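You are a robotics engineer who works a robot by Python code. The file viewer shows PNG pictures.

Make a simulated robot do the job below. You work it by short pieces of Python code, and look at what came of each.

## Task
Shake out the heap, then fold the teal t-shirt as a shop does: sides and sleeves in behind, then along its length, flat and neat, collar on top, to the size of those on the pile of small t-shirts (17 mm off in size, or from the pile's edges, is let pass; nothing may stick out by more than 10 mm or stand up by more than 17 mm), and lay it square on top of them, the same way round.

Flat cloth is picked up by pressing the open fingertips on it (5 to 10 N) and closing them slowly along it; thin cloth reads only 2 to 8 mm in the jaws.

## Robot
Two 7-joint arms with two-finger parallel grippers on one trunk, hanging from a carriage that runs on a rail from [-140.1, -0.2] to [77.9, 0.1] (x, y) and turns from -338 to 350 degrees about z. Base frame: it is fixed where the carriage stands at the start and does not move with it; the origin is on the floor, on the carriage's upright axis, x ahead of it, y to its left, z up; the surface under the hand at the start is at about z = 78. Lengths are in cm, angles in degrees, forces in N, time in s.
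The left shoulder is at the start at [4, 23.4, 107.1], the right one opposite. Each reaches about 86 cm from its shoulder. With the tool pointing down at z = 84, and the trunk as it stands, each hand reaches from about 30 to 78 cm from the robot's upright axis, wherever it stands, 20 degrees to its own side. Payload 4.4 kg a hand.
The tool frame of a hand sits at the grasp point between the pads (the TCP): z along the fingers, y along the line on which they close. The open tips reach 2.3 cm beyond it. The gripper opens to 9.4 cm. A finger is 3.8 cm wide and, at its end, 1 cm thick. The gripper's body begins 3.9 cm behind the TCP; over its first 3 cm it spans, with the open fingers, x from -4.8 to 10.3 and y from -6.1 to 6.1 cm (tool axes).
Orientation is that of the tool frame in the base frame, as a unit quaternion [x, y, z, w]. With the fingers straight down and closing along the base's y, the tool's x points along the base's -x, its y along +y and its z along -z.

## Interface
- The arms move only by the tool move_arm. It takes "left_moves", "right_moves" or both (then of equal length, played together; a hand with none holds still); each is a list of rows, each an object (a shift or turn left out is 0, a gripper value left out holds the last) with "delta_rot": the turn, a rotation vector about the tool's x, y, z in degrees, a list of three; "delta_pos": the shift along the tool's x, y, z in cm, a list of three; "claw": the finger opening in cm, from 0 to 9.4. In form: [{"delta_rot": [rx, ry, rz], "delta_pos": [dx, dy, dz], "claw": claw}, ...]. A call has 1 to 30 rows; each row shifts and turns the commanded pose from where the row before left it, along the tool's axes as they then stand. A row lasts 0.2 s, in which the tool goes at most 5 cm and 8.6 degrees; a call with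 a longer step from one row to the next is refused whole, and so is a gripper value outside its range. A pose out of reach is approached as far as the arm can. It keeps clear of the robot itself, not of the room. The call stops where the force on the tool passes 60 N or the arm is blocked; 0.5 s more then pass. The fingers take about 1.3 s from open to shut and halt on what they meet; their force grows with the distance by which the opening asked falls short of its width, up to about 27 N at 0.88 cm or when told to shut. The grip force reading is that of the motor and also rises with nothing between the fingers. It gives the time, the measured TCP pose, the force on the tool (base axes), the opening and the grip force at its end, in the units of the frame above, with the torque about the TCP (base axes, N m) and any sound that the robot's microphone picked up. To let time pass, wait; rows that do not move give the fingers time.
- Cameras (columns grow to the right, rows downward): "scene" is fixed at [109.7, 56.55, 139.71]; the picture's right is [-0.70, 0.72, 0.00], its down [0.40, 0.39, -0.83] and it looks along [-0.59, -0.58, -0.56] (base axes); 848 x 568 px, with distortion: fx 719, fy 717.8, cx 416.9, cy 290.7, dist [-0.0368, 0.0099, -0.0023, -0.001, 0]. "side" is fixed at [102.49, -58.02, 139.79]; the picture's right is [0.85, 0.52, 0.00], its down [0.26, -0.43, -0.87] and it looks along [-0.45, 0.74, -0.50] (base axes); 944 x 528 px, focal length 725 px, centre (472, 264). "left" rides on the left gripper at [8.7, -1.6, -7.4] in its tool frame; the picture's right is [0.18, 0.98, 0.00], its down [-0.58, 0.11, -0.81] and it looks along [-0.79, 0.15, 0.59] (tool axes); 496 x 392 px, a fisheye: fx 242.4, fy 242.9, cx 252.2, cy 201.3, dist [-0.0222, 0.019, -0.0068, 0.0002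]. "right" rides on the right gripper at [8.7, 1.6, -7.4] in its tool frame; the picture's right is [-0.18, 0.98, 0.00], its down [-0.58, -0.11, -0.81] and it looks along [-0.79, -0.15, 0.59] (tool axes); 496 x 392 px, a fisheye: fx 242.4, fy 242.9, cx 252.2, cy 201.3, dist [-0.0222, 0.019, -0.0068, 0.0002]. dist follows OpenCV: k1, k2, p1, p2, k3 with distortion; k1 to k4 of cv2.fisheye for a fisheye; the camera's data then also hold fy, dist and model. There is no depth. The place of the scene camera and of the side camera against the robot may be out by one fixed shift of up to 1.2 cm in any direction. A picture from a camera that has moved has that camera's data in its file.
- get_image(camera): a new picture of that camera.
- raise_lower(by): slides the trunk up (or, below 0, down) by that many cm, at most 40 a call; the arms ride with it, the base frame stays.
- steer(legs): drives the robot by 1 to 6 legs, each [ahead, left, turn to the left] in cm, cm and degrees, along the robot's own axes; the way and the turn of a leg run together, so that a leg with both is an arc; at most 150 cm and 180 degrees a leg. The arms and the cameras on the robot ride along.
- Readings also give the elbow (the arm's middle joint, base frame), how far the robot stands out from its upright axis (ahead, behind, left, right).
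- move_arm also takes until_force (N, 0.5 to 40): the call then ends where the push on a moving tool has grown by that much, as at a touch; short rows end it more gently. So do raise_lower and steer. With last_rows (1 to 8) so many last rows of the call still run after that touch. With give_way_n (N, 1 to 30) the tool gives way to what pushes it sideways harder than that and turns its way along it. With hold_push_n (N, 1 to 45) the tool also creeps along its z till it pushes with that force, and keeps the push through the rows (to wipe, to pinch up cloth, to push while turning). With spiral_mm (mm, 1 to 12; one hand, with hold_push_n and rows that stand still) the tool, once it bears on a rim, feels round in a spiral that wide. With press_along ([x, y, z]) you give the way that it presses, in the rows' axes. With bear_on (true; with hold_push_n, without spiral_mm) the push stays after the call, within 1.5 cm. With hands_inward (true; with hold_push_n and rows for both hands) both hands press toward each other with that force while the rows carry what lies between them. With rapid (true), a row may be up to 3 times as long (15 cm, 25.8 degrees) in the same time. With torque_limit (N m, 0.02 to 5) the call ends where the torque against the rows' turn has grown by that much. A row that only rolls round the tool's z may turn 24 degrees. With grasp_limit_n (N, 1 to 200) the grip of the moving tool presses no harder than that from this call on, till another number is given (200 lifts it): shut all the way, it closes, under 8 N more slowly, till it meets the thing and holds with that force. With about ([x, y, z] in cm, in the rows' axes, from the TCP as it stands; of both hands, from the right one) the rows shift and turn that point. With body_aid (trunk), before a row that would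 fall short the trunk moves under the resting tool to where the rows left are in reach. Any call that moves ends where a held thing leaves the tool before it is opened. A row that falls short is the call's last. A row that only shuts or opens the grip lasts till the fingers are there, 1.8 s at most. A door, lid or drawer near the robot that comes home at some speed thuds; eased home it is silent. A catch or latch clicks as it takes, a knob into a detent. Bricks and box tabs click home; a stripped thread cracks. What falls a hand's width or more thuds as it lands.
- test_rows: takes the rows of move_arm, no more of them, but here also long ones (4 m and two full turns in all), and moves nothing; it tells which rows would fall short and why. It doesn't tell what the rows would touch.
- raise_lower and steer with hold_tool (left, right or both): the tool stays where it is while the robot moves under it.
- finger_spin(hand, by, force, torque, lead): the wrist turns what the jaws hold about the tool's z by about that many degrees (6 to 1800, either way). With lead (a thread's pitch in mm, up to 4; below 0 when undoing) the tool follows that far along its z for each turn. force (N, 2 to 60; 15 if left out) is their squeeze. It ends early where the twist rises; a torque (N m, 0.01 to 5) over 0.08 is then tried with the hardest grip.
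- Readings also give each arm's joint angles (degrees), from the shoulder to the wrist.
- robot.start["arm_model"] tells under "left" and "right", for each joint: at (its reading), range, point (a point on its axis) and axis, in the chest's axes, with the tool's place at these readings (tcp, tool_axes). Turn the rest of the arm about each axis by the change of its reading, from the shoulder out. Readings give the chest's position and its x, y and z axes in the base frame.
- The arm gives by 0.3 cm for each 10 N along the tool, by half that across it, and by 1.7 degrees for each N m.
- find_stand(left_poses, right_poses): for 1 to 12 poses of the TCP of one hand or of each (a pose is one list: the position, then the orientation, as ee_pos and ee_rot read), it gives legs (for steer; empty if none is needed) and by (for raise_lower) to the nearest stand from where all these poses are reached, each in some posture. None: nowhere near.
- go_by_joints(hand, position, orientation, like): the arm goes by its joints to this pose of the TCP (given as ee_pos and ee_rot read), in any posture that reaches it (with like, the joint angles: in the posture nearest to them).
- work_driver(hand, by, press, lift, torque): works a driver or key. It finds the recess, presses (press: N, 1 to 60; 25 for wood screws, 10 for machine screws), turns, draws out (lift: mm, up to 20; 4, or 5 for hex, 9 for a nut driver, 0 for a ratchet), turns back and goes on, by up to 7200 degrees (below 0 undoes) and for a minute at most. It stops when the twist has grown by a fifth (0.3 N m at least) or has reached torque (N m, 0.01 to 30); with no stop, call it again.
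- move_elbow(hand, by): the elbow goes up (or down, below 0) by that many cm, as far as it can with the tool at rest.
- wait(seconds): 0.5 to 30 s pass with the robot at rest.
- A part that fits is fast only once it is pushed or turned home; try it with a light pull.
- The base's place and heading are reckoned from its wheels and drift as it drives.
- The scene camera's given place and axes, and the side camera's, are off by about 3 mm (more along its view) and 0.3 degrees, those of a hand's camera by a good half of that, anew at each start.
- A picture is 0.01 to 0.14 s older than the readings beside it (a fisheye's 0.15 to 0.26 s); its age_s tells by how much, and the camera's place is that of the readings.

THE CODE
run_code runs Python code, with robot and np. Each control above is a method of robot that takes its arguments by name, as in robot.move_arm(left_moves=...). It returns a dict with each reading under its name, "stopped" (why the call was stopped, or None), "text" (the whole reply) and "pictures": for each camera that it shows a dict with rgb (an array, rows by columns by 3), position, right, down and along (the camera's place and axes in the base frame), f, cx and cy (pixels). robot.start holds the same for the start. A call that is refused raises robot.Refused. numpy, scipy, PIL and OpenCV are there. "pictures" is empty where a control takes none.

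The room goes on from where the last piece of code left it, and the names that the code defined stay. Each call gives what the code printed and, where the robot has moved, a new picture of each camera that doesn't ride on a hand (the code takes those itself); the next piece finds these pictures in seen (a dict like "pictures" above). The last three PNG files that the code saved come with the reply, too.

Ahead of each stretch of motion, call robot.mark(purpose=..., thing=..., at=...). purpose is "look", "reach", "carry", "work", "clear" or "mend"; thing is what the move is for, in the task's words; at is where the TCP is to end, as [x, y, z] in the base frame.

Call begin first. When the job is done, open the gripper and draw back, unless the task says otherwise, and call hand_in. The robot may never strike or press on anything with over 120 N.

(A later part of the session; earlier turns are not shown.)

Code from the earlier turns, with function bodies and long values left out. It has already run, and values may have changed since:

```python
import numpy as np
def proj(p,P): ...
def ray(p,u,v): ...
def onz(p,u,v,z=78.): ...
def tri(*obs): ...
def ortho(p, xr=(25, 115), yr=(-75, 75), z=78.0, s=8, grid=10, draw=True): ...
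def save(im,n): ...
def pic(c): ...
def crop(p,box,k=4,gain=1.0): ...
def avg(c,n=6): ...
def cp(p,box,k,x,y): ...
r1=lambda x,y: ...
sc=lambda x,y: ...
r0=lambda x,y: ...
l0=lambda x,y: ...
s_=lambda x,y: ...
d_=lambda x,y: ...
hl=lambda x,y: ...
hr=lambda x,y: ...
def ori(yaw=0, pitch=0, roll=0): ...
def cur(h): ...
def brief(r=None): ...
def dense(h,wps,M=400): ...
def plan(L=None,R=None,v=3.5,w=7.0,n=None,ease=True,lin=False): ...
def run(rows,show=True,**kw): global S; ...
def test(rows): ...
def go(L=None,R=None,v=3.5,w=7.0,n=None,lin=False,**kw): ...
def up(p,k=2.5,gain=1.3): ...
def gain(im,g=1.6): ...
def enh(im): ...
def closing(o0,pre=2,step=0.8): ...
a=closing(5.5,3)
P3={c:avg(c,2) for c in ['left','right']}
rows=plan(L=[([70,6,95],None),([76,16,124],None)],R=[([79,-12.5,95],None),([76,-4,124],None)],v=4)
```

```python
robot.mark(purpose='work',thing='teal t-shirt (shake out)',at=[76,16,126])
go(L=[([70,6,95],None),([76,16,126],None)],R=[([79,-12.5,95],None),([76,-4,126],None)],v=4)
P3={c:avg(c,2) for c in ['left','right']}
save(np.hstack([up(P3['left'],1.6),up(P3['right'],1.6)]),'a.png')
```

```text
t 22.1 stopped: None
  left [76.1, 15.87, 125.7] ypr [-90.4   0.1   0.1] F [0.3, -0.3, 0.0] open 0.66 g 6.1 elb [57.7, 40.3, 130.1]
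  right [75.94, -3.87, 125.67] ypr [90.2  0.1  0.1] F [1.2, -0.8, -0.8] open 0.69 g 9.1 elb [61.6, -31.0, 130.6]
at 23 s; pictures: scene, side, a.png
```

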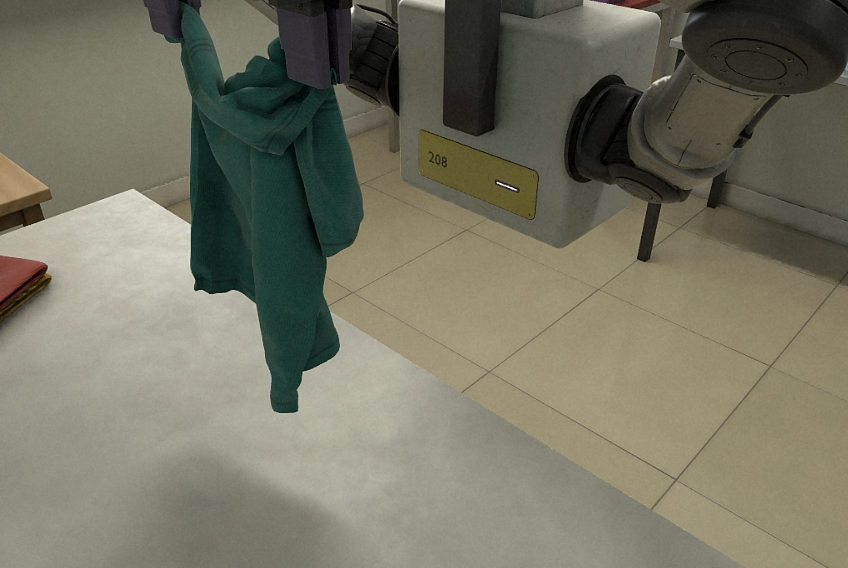

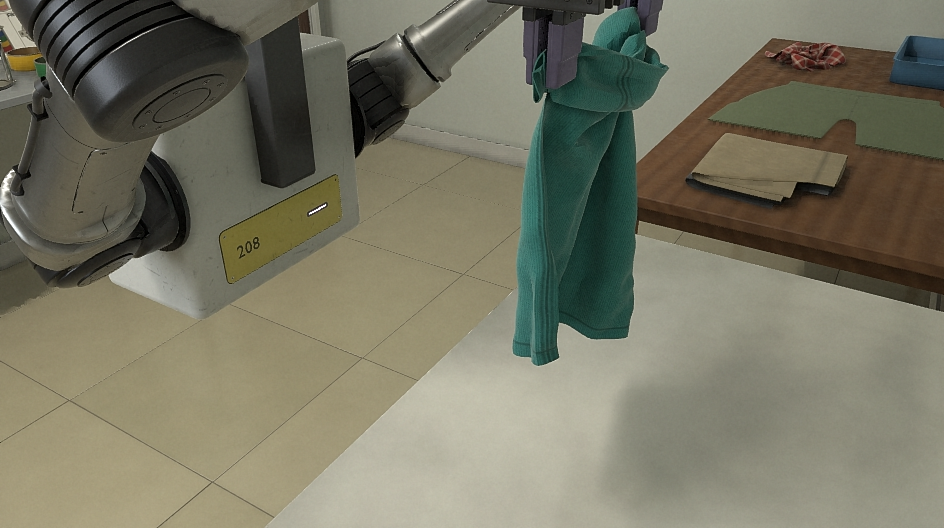

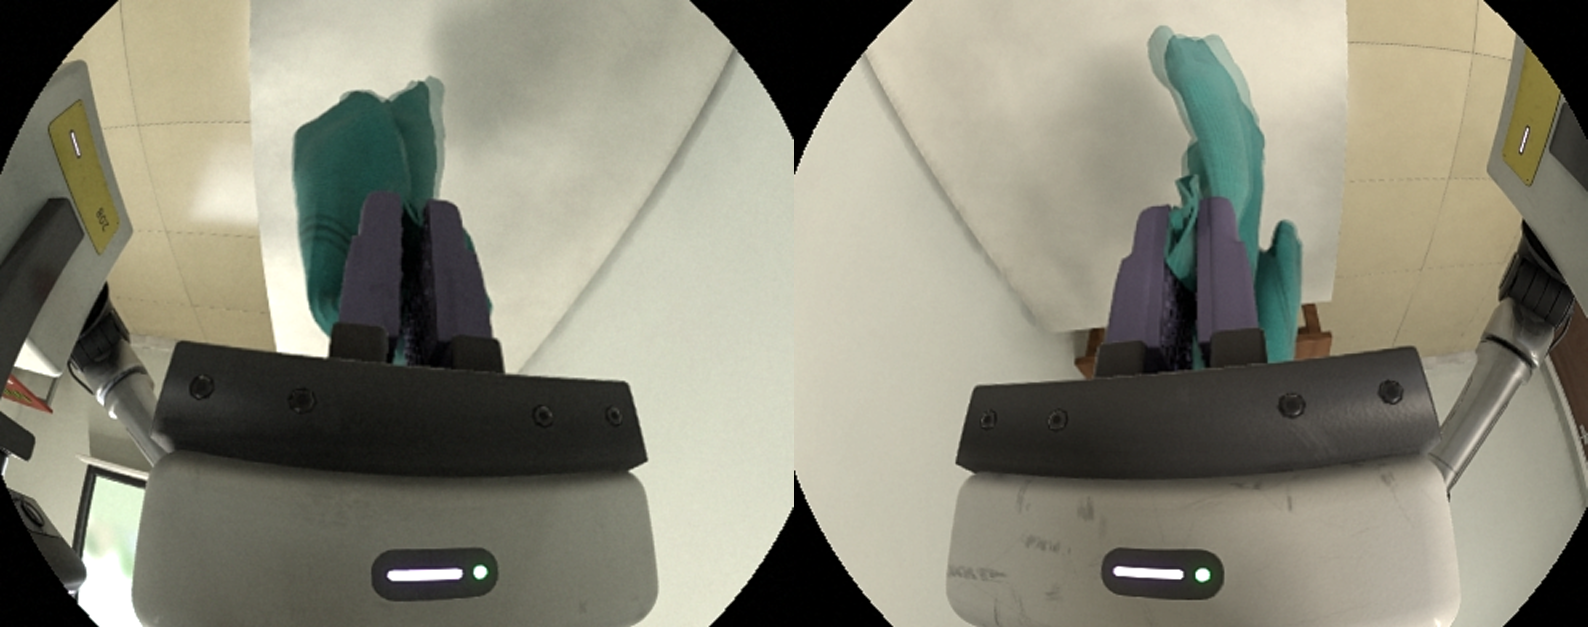

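```python
Q={c:pic(c) for c in ['scene','side']}
save(crop(Q['scene'],(130,0,400,280),4,2.3),'a.png')
save(crop(Q['side'],(480,0,700,240),4.5,1.8),'b.png')
```

```text
at 25 s; pictures: a.png, b.png
```

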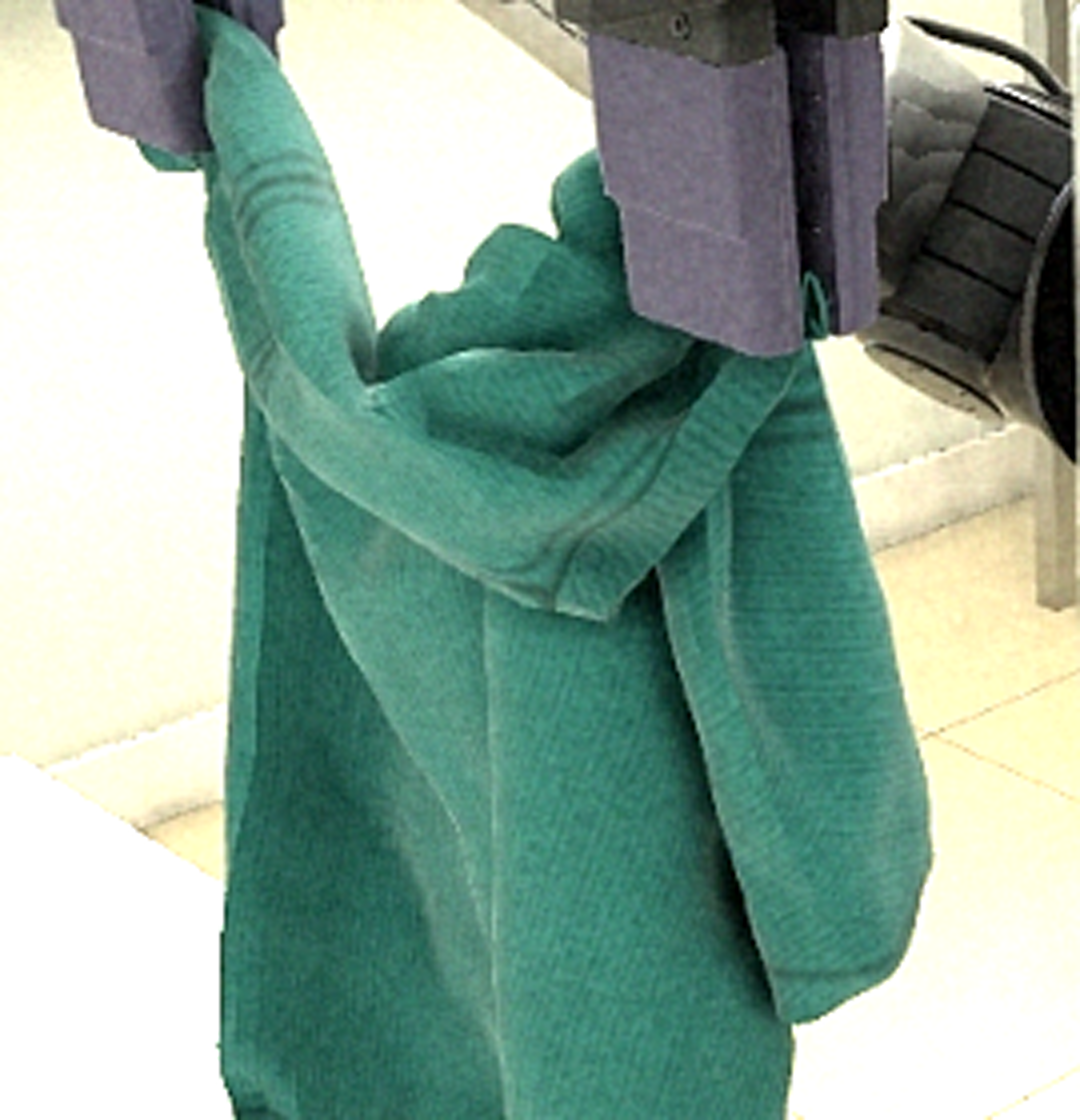

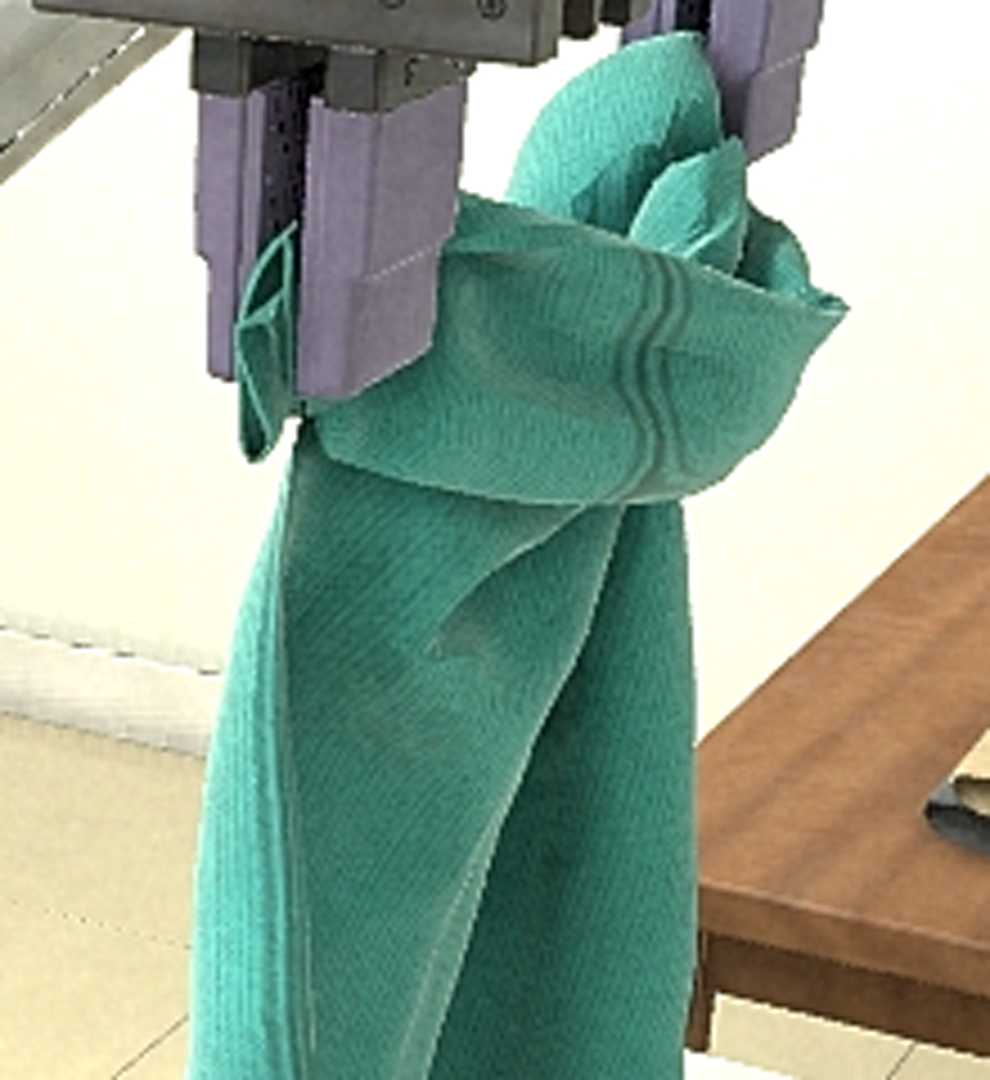

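```python
robot.mark(purpose='work',thing='teal t-shirt (shake out)',at=[76,18,125.7])
go(L=[([76,18,125.7],None)],R=[([76,-6.5,125.7],None)],v=1)
import time; time.sleep(1)
Q={c:pic(c) for c in ['scene','side']}
save(np.hstack([crop(Q['scene'],(130,0,420,430),2.4,2.3),crop(Q['side'],(460,0,720,430),2.4,1.8)]),'a.png')
```

```text
t 26.1 stopped: None
  left [75.99, 18.0, 125.68] ypr [-90.3   0.1   0.1] F [0.1, -3.0, 0.7] open 0.66 g 6.1 elb [56.2, 41.6, 130.7]
  right [76.0, -6.49, 125.67] ypr [90.2  0.1  0.1] F [-0.3, 1.8, -0.9] open 0.69 g 8.6 elb [60.3, -33.2, 131.3]
at 27 s; pictures: scene, side, a.png
```

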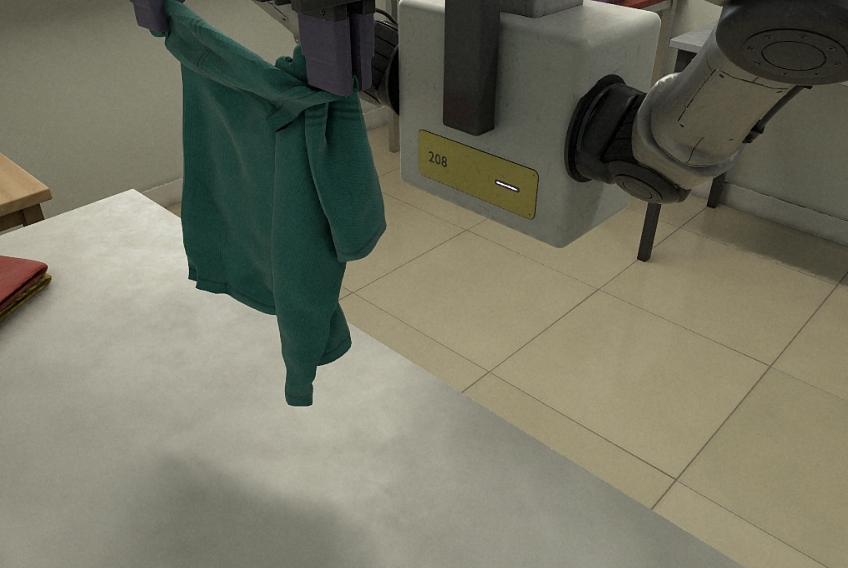

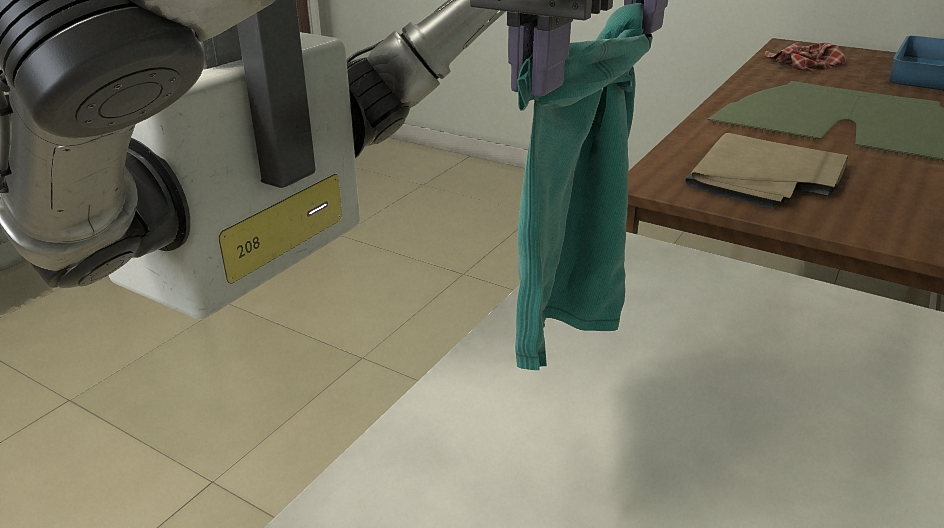

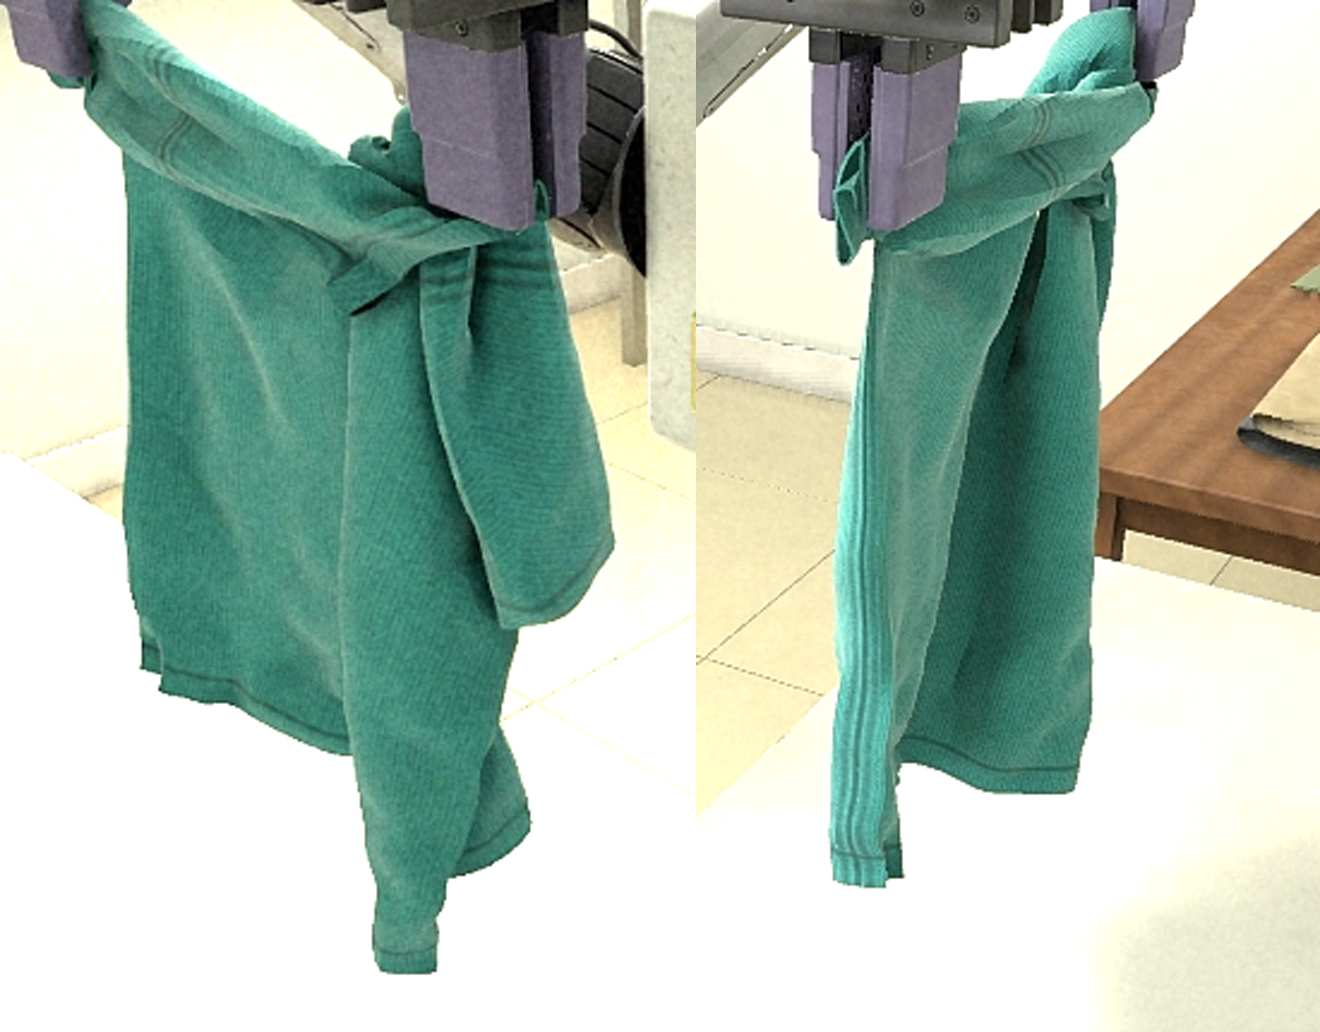

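```python
LW=[([88,24,123],None),([90,26,116],None),([80,26,99],None),([70,21,88],None),([66,14,82.5],None)]
RW=[([w[0][0],w[0][1]-23.8,w[0][2]],None) for w in LW]
rows=plan(L=LW,R=RW,v=4.2)
print(len(rows['left_moves']))
r=robot.test_rows(**rows);print(r['text'])
if 'every row is in reach' in r['text']:
    robot.mark(purpose='work',thing='teal t-shirt (spread out)',at=[66,14,82.5])
    run(rows)
    P3={c:avg(c,1) for c in ['left','right']}
    save(np.hstack([up(P3['left'],1.6),up(P3['right'],1.6)]),'a.png')
```

```text
18
every row is in reach
t 31.3 stopped: None
  left [66.01, 14.09, 82.54] ypr [-90.3  -0.    0.2] F [0.5, -0.2, 1.0] open 0.66 g 6.5 elb [64.5, 43.7, 112.6]
  right [66.0, -9.8, 82.5] ypr [90.2  0.2 -0. ] F [2.3, 0.4, -0.8] open 0.69 g 8.2 elb [66.9, -38.6, 114.2]
at 31 s; pictures: scene, side, a.png
```

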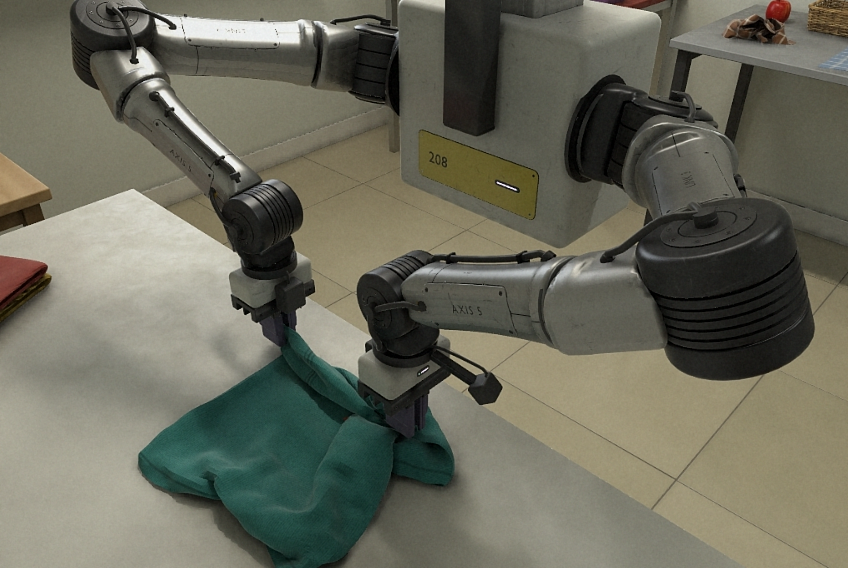

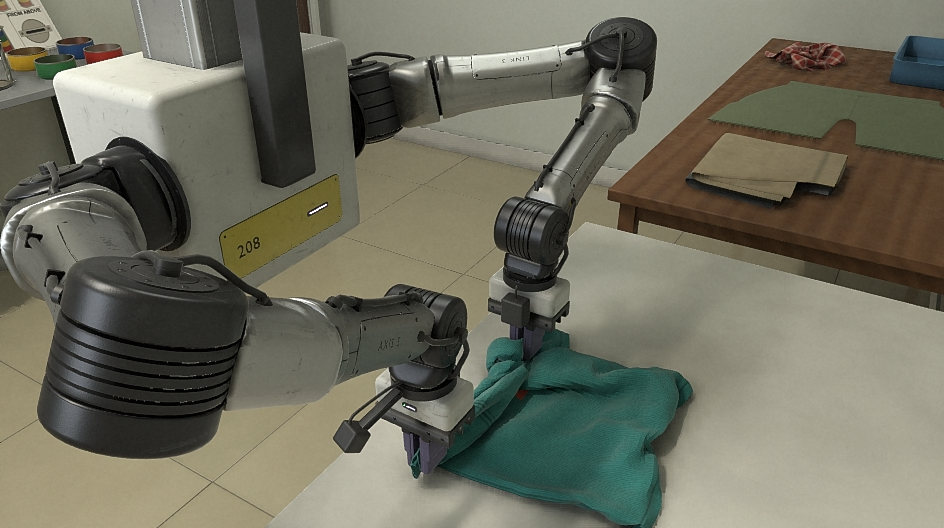

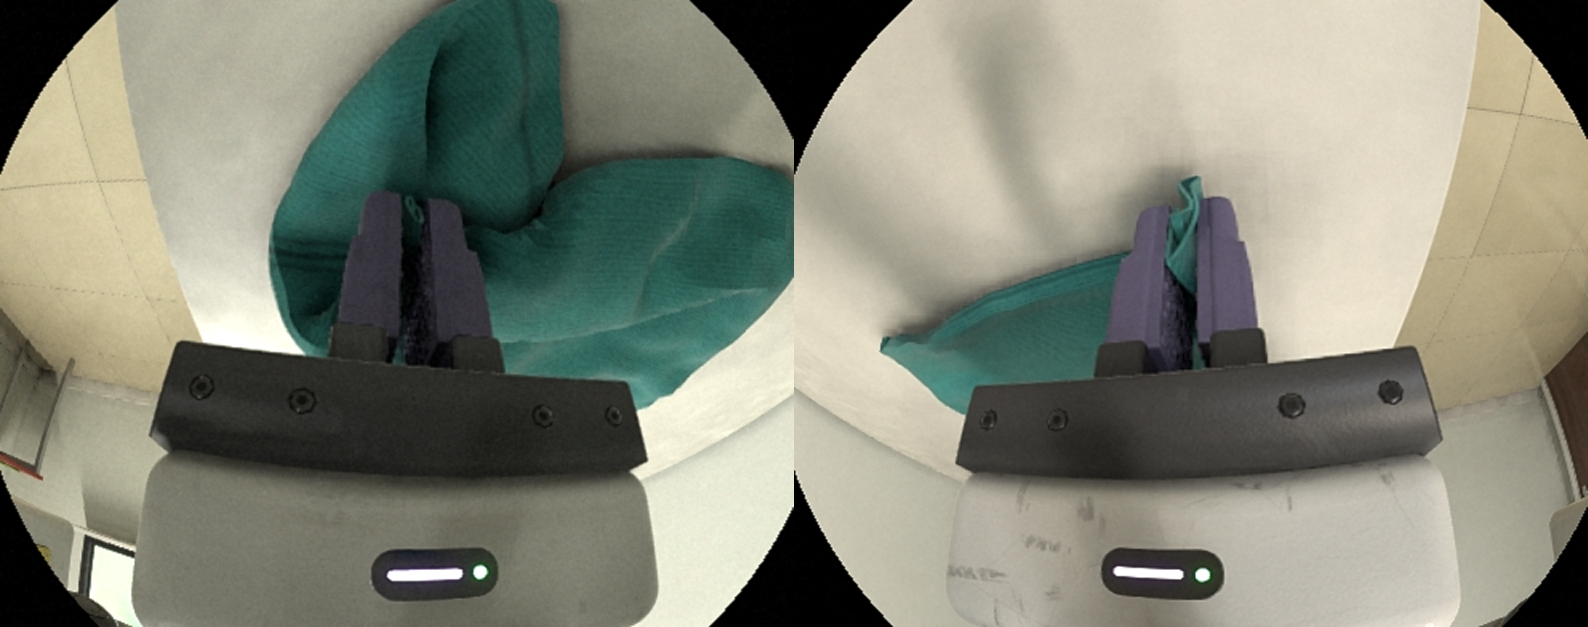

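```python
robot.mark(purpose='reach',thing='teal t-shirt (left shoulder)',at=[66,20,95])
rows=plan(L=[([66,14.5,88],None),([66,20,95],None)],v=3)
rows['left_moves']=[{'claw':4.5}]+rows['left_moves']
run(rows)
P4={c:avg(c,2) for c in ['left','scene','side']}
save(up(P4['left'],2.4,1.6),'a.png')
save(np.hstack([gain(ortho(P4[c],xr=(55,105),yr=(-20,35),z=79,s=13,grid=5),1.5) for c in('scene','side')]),'b.png')
```

```text
t 34.0 stopped: None
  left [65.98, 20.01, 94.97] ypr [-90.3   0.1   0.2] F [1.0, -1.9, 0.4] open 4.47 g 0.0 elb [56.8, 50.6, 118.2]
  right [65.99, -9.82, 82.49] ypr [90.2  0.1  0.1] F [1.9, -0.4, -0.5] open 0.69 g 8.7 elb [66.9, -38.6, 114.2]
at 34 s; pictures: scene, side, a.png, b.png
```

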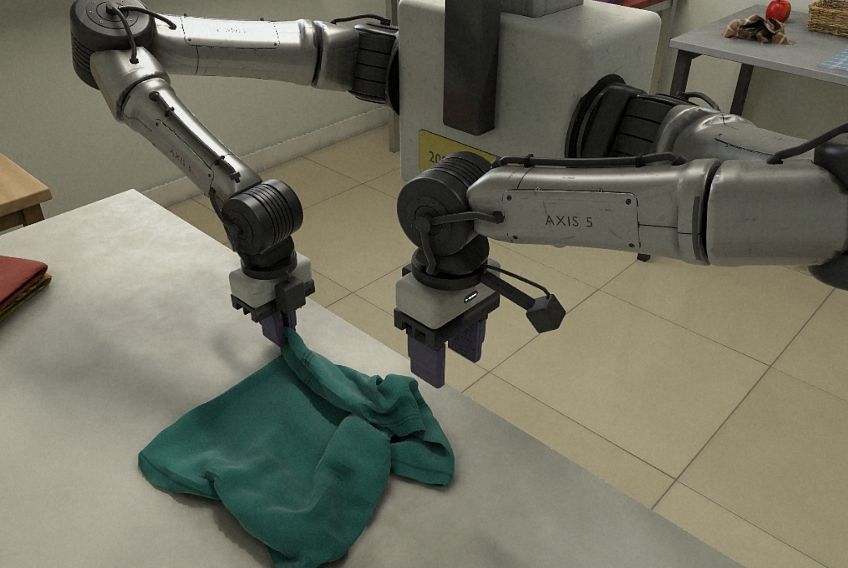

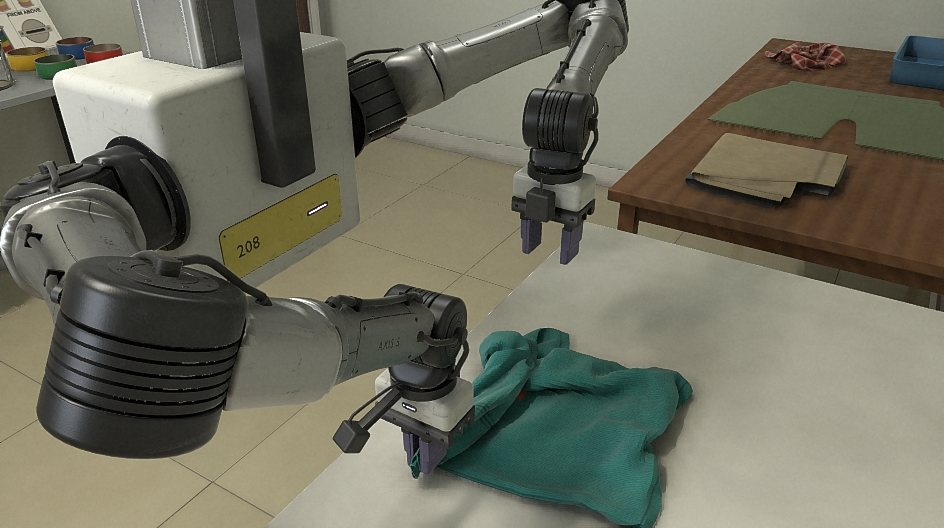

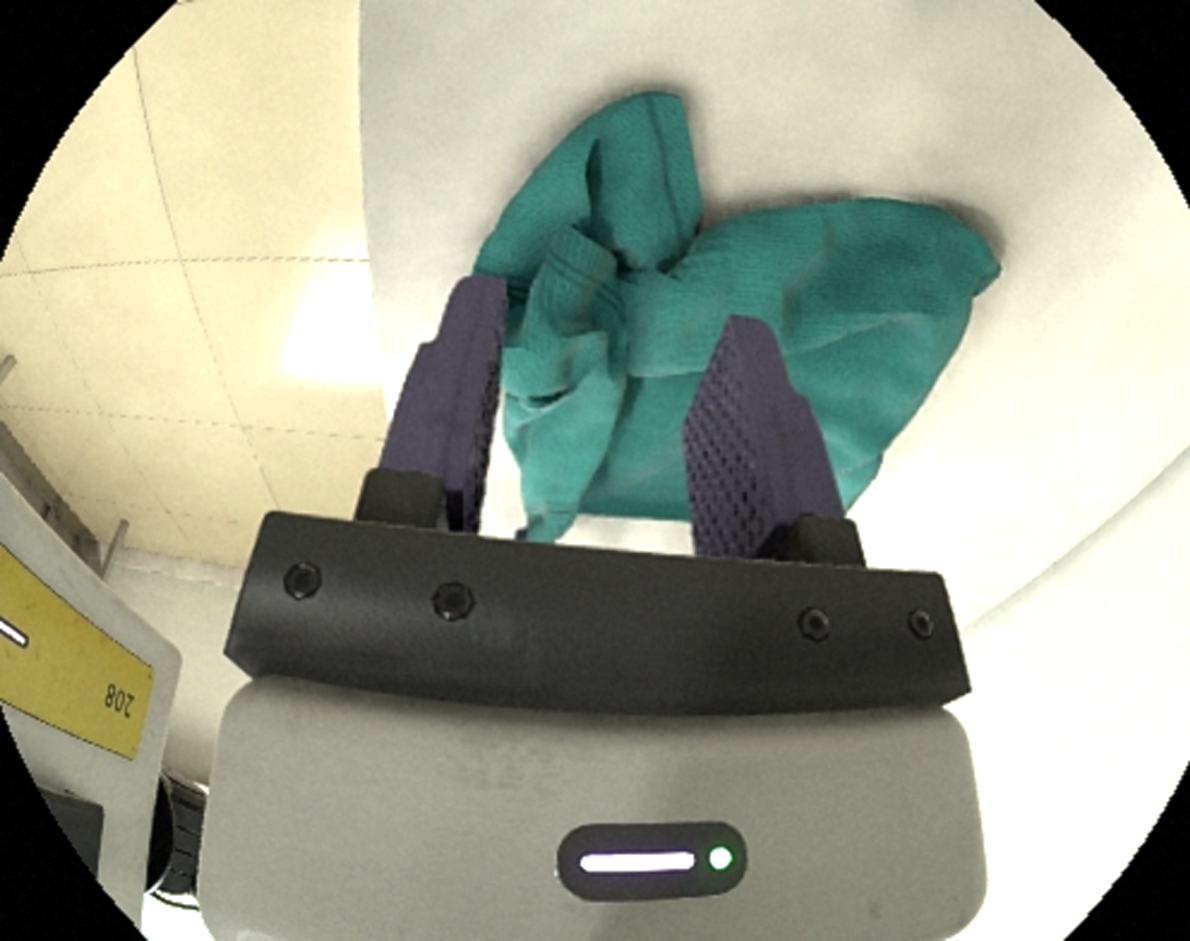

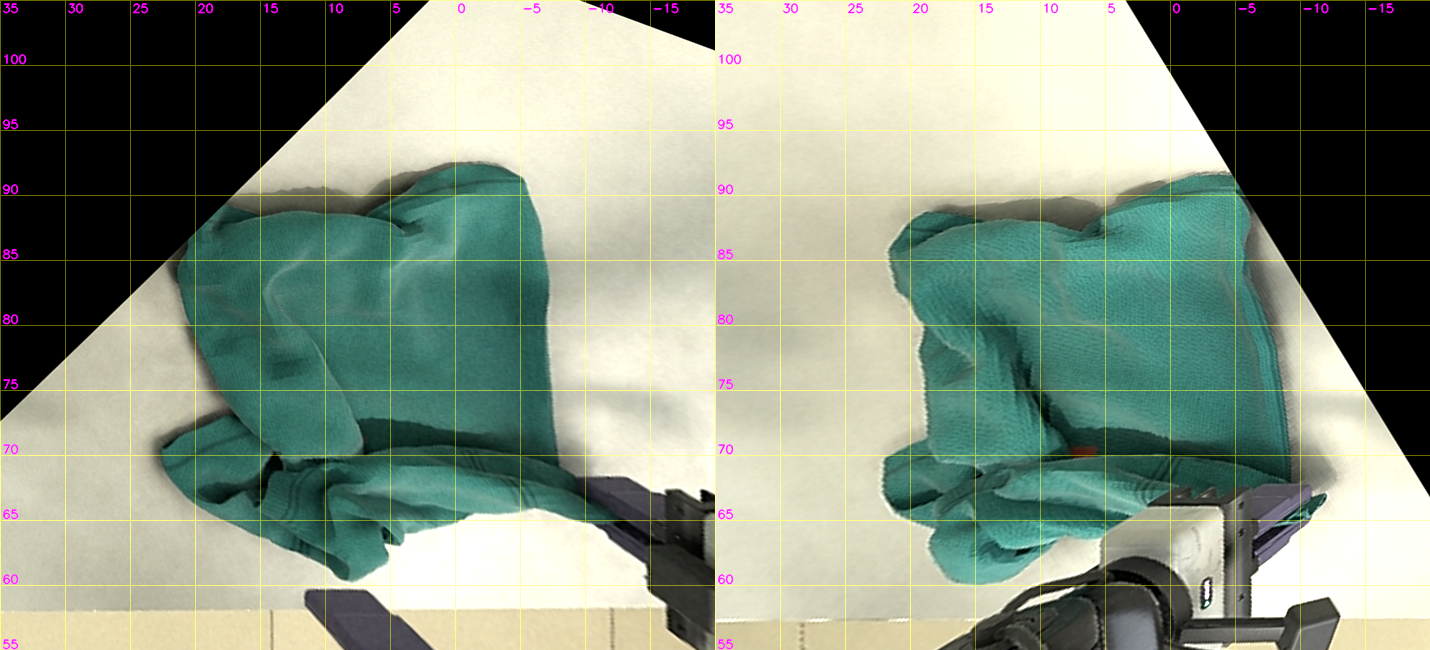

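```python
save(np.hstack([gain(ortho(P4[c],xr=(56,78),yr=(6,26),z=79,s=24,grid=2),1.8) for c in('left','scene','side')]),'b.png')
save(crop(P4['scene'],(330,360,470,500),7,2.2),'a.png')
```

```text
at 34 s; pictures: b.png, a.png
```

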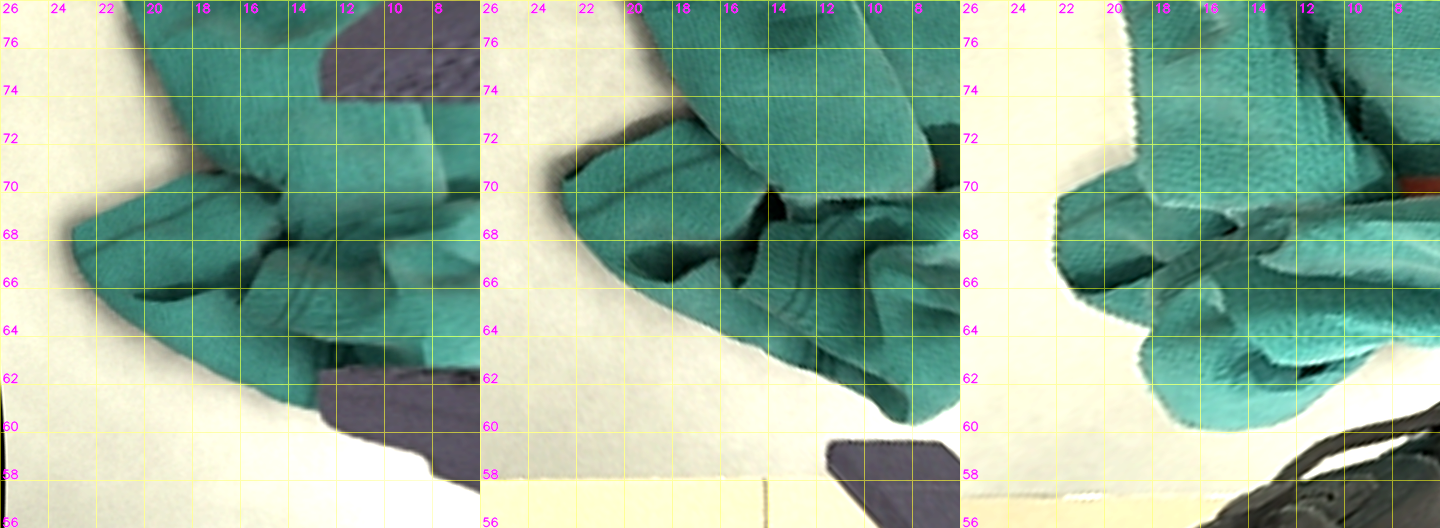

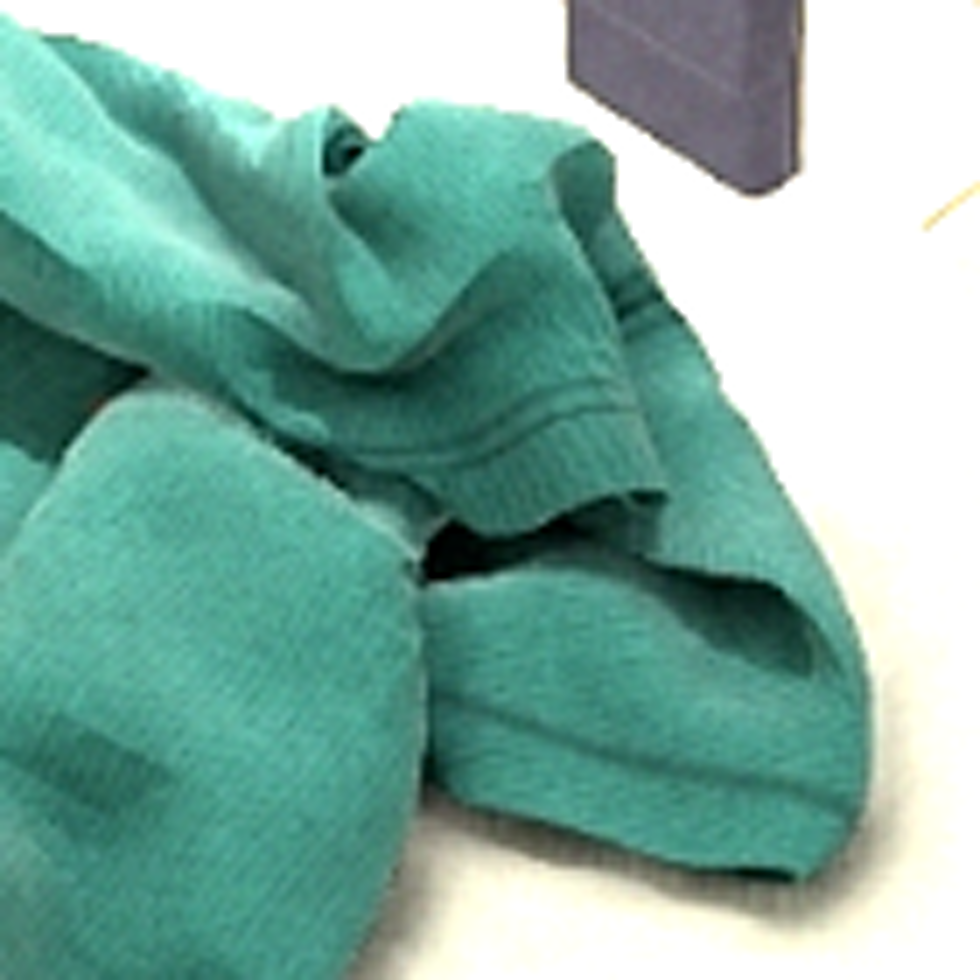

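```python
def pinch_rows(o0,down=1.2,pre=3,step=0.45):
    rows=[{'delta_pos':[0,0,down/3]} for i in range(3)]+[{} for i in range(pre)]
    for c in np.arange(o0-step,1.25,-step): rows.append({'delta_pos':[0,0,0.002],'claw':round(float(c),2)})
    return rows+[{'claw':0.},{},{}]
robot.mark(purpose='reach',thing='teal t-shirt (left sleeve)',at=[67.2,20.6,80.6])
go(L=[([67.2,20.6,82.2],None)],v=3.5)
run({'left_moves':pinch_rows(4.5,1.3)},hold_push_n=7)
save(up(pic('left'),2,1.6),'a.png')
```

```text
t 35.6 stopped: None
  left [67.18, 20.65, 82.19] ypr [-90.3   0.1   0.1] F [-0.7, -0.1, 1.9] open 4.47 g 0.1 elb [59.9, 49.5, 111.9]
  right [65.99, -9.83, 82.5] ypr [90.2  0.1  0.1] F [2.2, -0.5, -0.4] open 0.69 g 8.5 elb [66.9, -38.6, 114.2]
t 50.4 stopped: None
  left [67.22, 20.64, 80.64] ypr [-90.3   0.1   0.2] F [0.0, -1.7, 7.0] open 0.54 g 5.4 elb [60.2, 49.4, 110.9]
  right [66.03, -9.83, 82.51] ypr [90.2  0.1  0.1] F [2.1, -0.6, -0.4] open 0.69 g 8.6 elb [66.9, -38.6, 114.2]
at 50 s; pictures: scene, side, a.png
```

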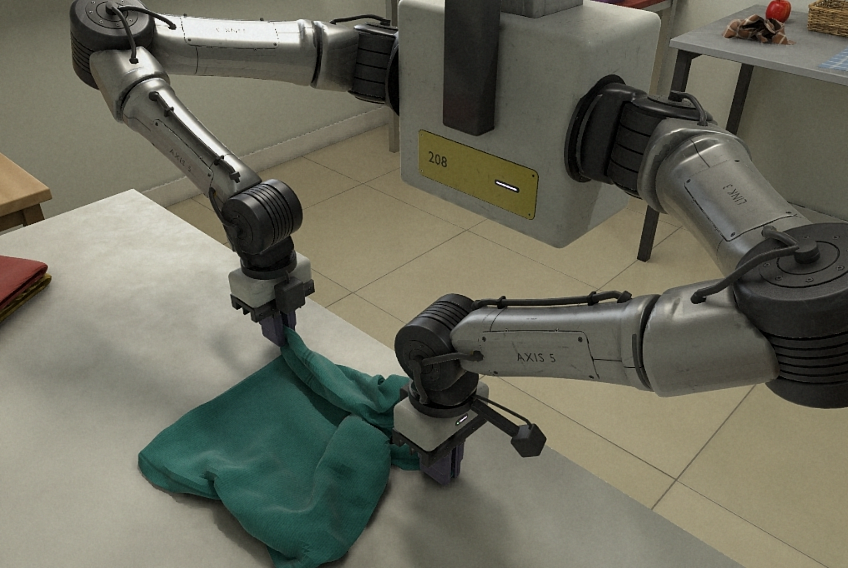

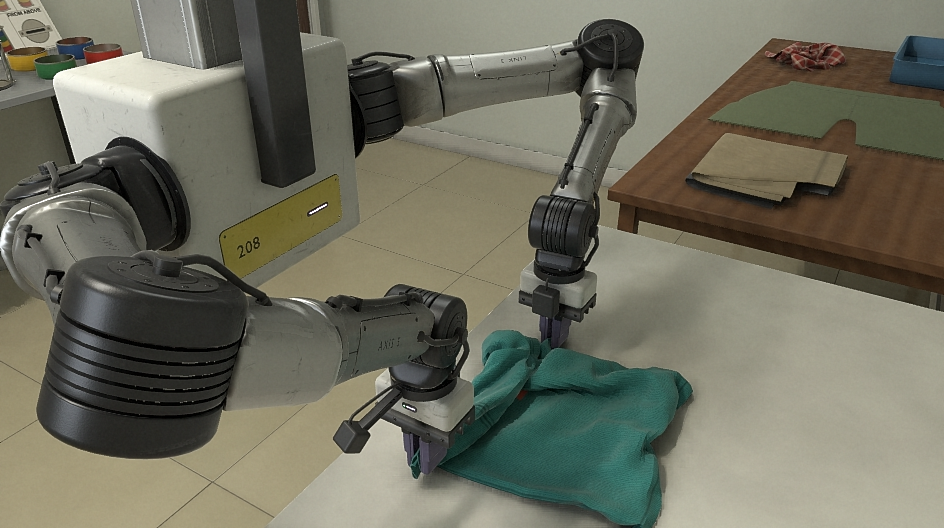

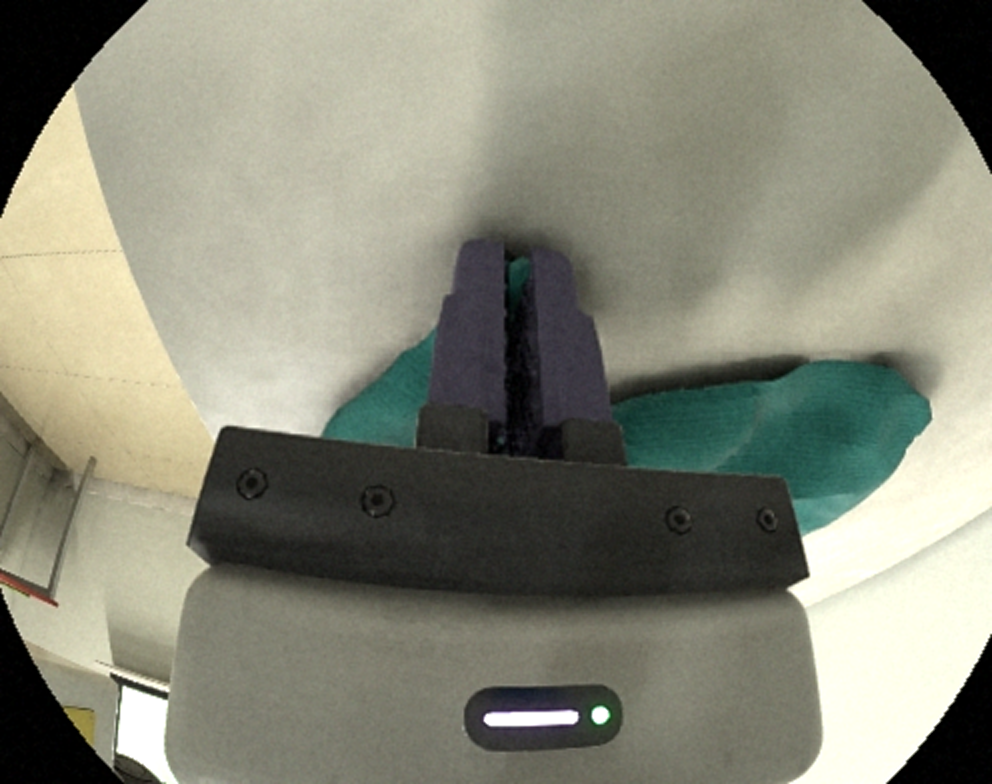

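```python
robot.mark(purpose='work',thing='teal t-shirt (shake out)',at=[76,26,122])
go(L=[([69,22,95],None),([76,26,122],None)],R=[([68,-11,95],None),([76,-15,122],None)],v=4.2)
time.sleep(1)
Q={c:pic(c) for c in ['scene','side']}
save(np.hstack([crop(Q['scene'],(80,0,480,450),2.0,2.3),crop(Q['side'],(420,0,760,450),2.0,1.8)]),'a.png')
```

```text
t 53.3 stopped: None
  left [76.08, 25.92, 121.81] ypr [-90.3  -0.1   0.2] F [-0.4, -1.4, -0.3] open 0.48 g 5.0 elb [54.1, 47.6, 127.1]
  right [75.96, -14.95, 122.0] ypr [90.2  0.1  0.2] F [0.2, 0.5, -2.1] open 0.69 g 8.7 elb [57.7, -40.7, 129.9]
at 55 s; pictures: scene, side, a.png
```

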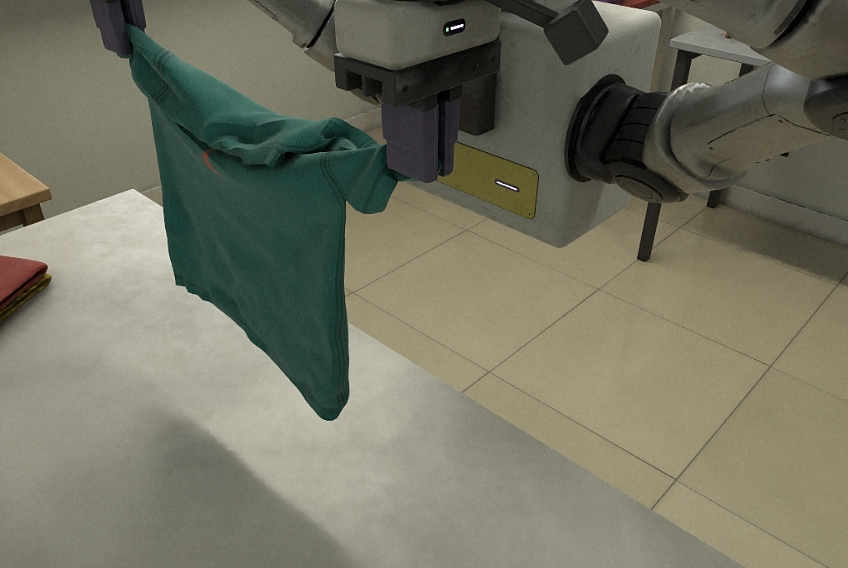

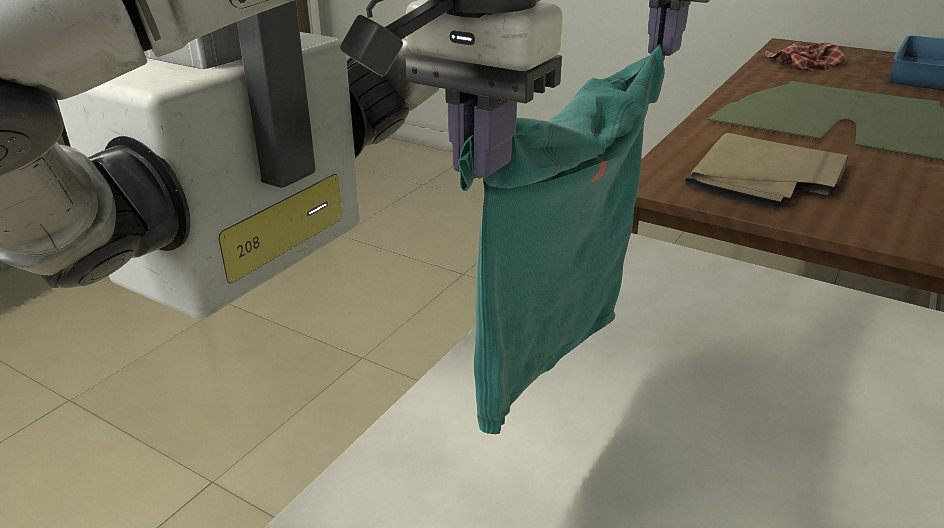

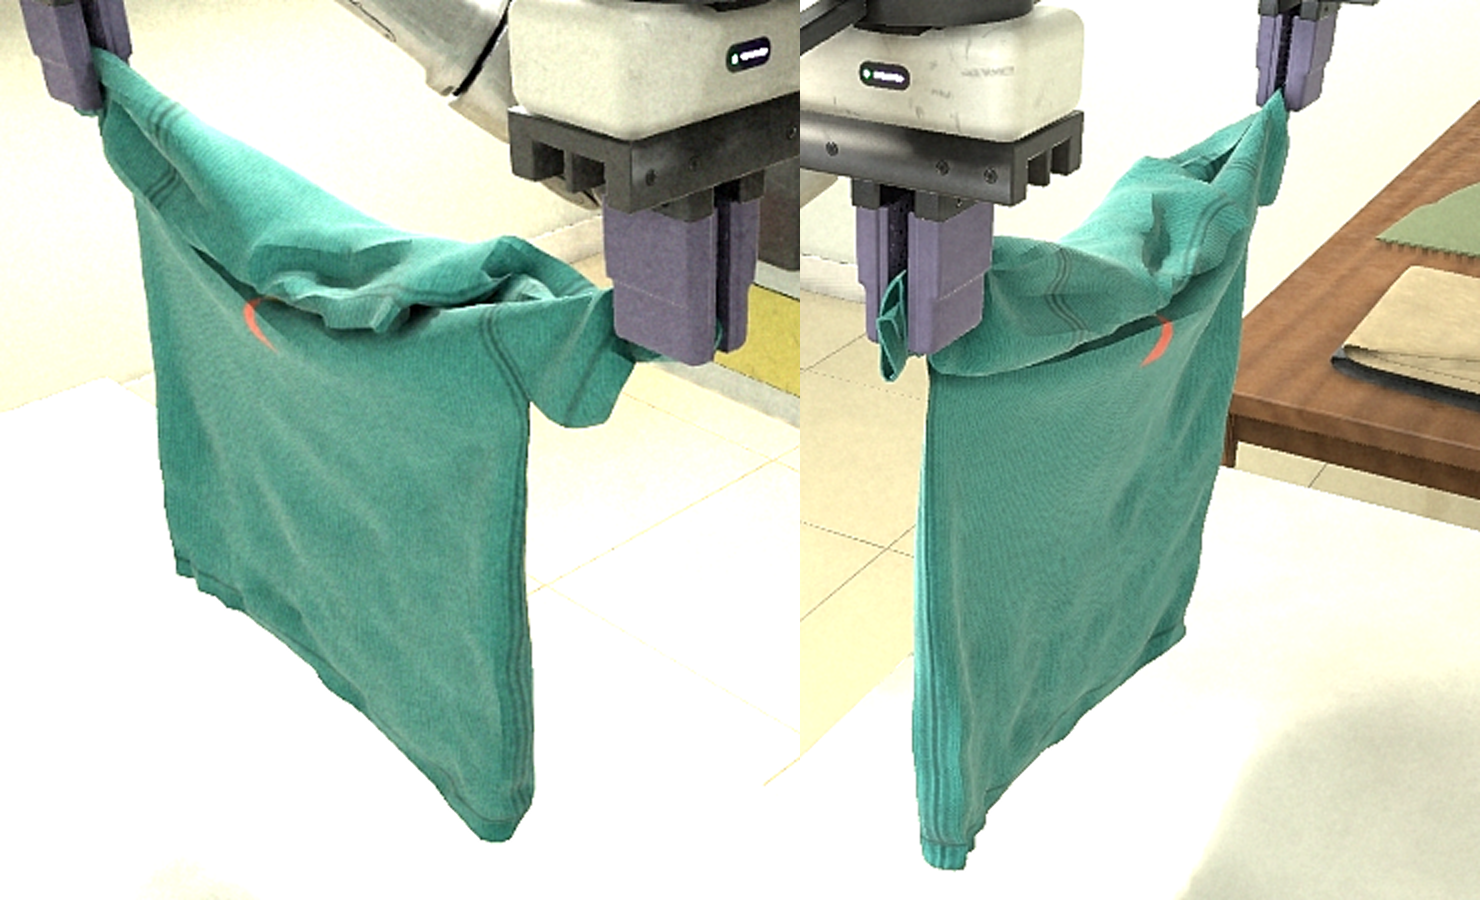

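```python
def rows_base(h,ds,claws=None):
    p,r=cur(h); return [{'delta_pos':r.inv().apply(np.array(d,float)).round(4).tolist()} for d in ds]
sh=[[0,.6,3],[0,0,0],[7,0,-7],[0,0,0],[-7,0,7],[0,0,0],[7,0,-7],[0,0,0],[-7,0,7],[0,0,0],[3,0,-3],[0,0,0]]
shr=[[d[0],-d[1],d[2]] for d in sh]
robot.mark(purpose='work',thing='teal t-shirt (shake out)',at=[79,26.5,122])
run({'left_moves':rows_base('left',sh),'right_moves':rows_base('right',shr)},rapid=True)
time.sleep(2)
Q={c:pic(c) for c in ['scene','side','left','right']}
save(np.hstack([crop(Q['scene'],(30,0,430,450),2.0,2.3),crop(Q['side'],(440,0,780,450),2.0,1.8)]),'a.png')
save(np.hstack([up(Q['left'],1.6,1.6),up(Q['right'],1.6,1.6)]),'b.png')
```

```text
t 57.8 stopped: None
  left [79.06, 26.53, 121.76] ypr [-90.2  -0.2  -0. ] F [-0.4, 0.1, 1.1] open 0.48 g 5.0 elb [54.9, 46.0, 127.9]
  right [78.94, -15.54, 121.87] ypr [90.2  0.1  0.2] F [0.3, 0.7, -1.2] open 0.69 g 8.7 elb [58.8, -39.7, 129.3]
at 60 s; pictures: scene, side, a.png, b.png
```

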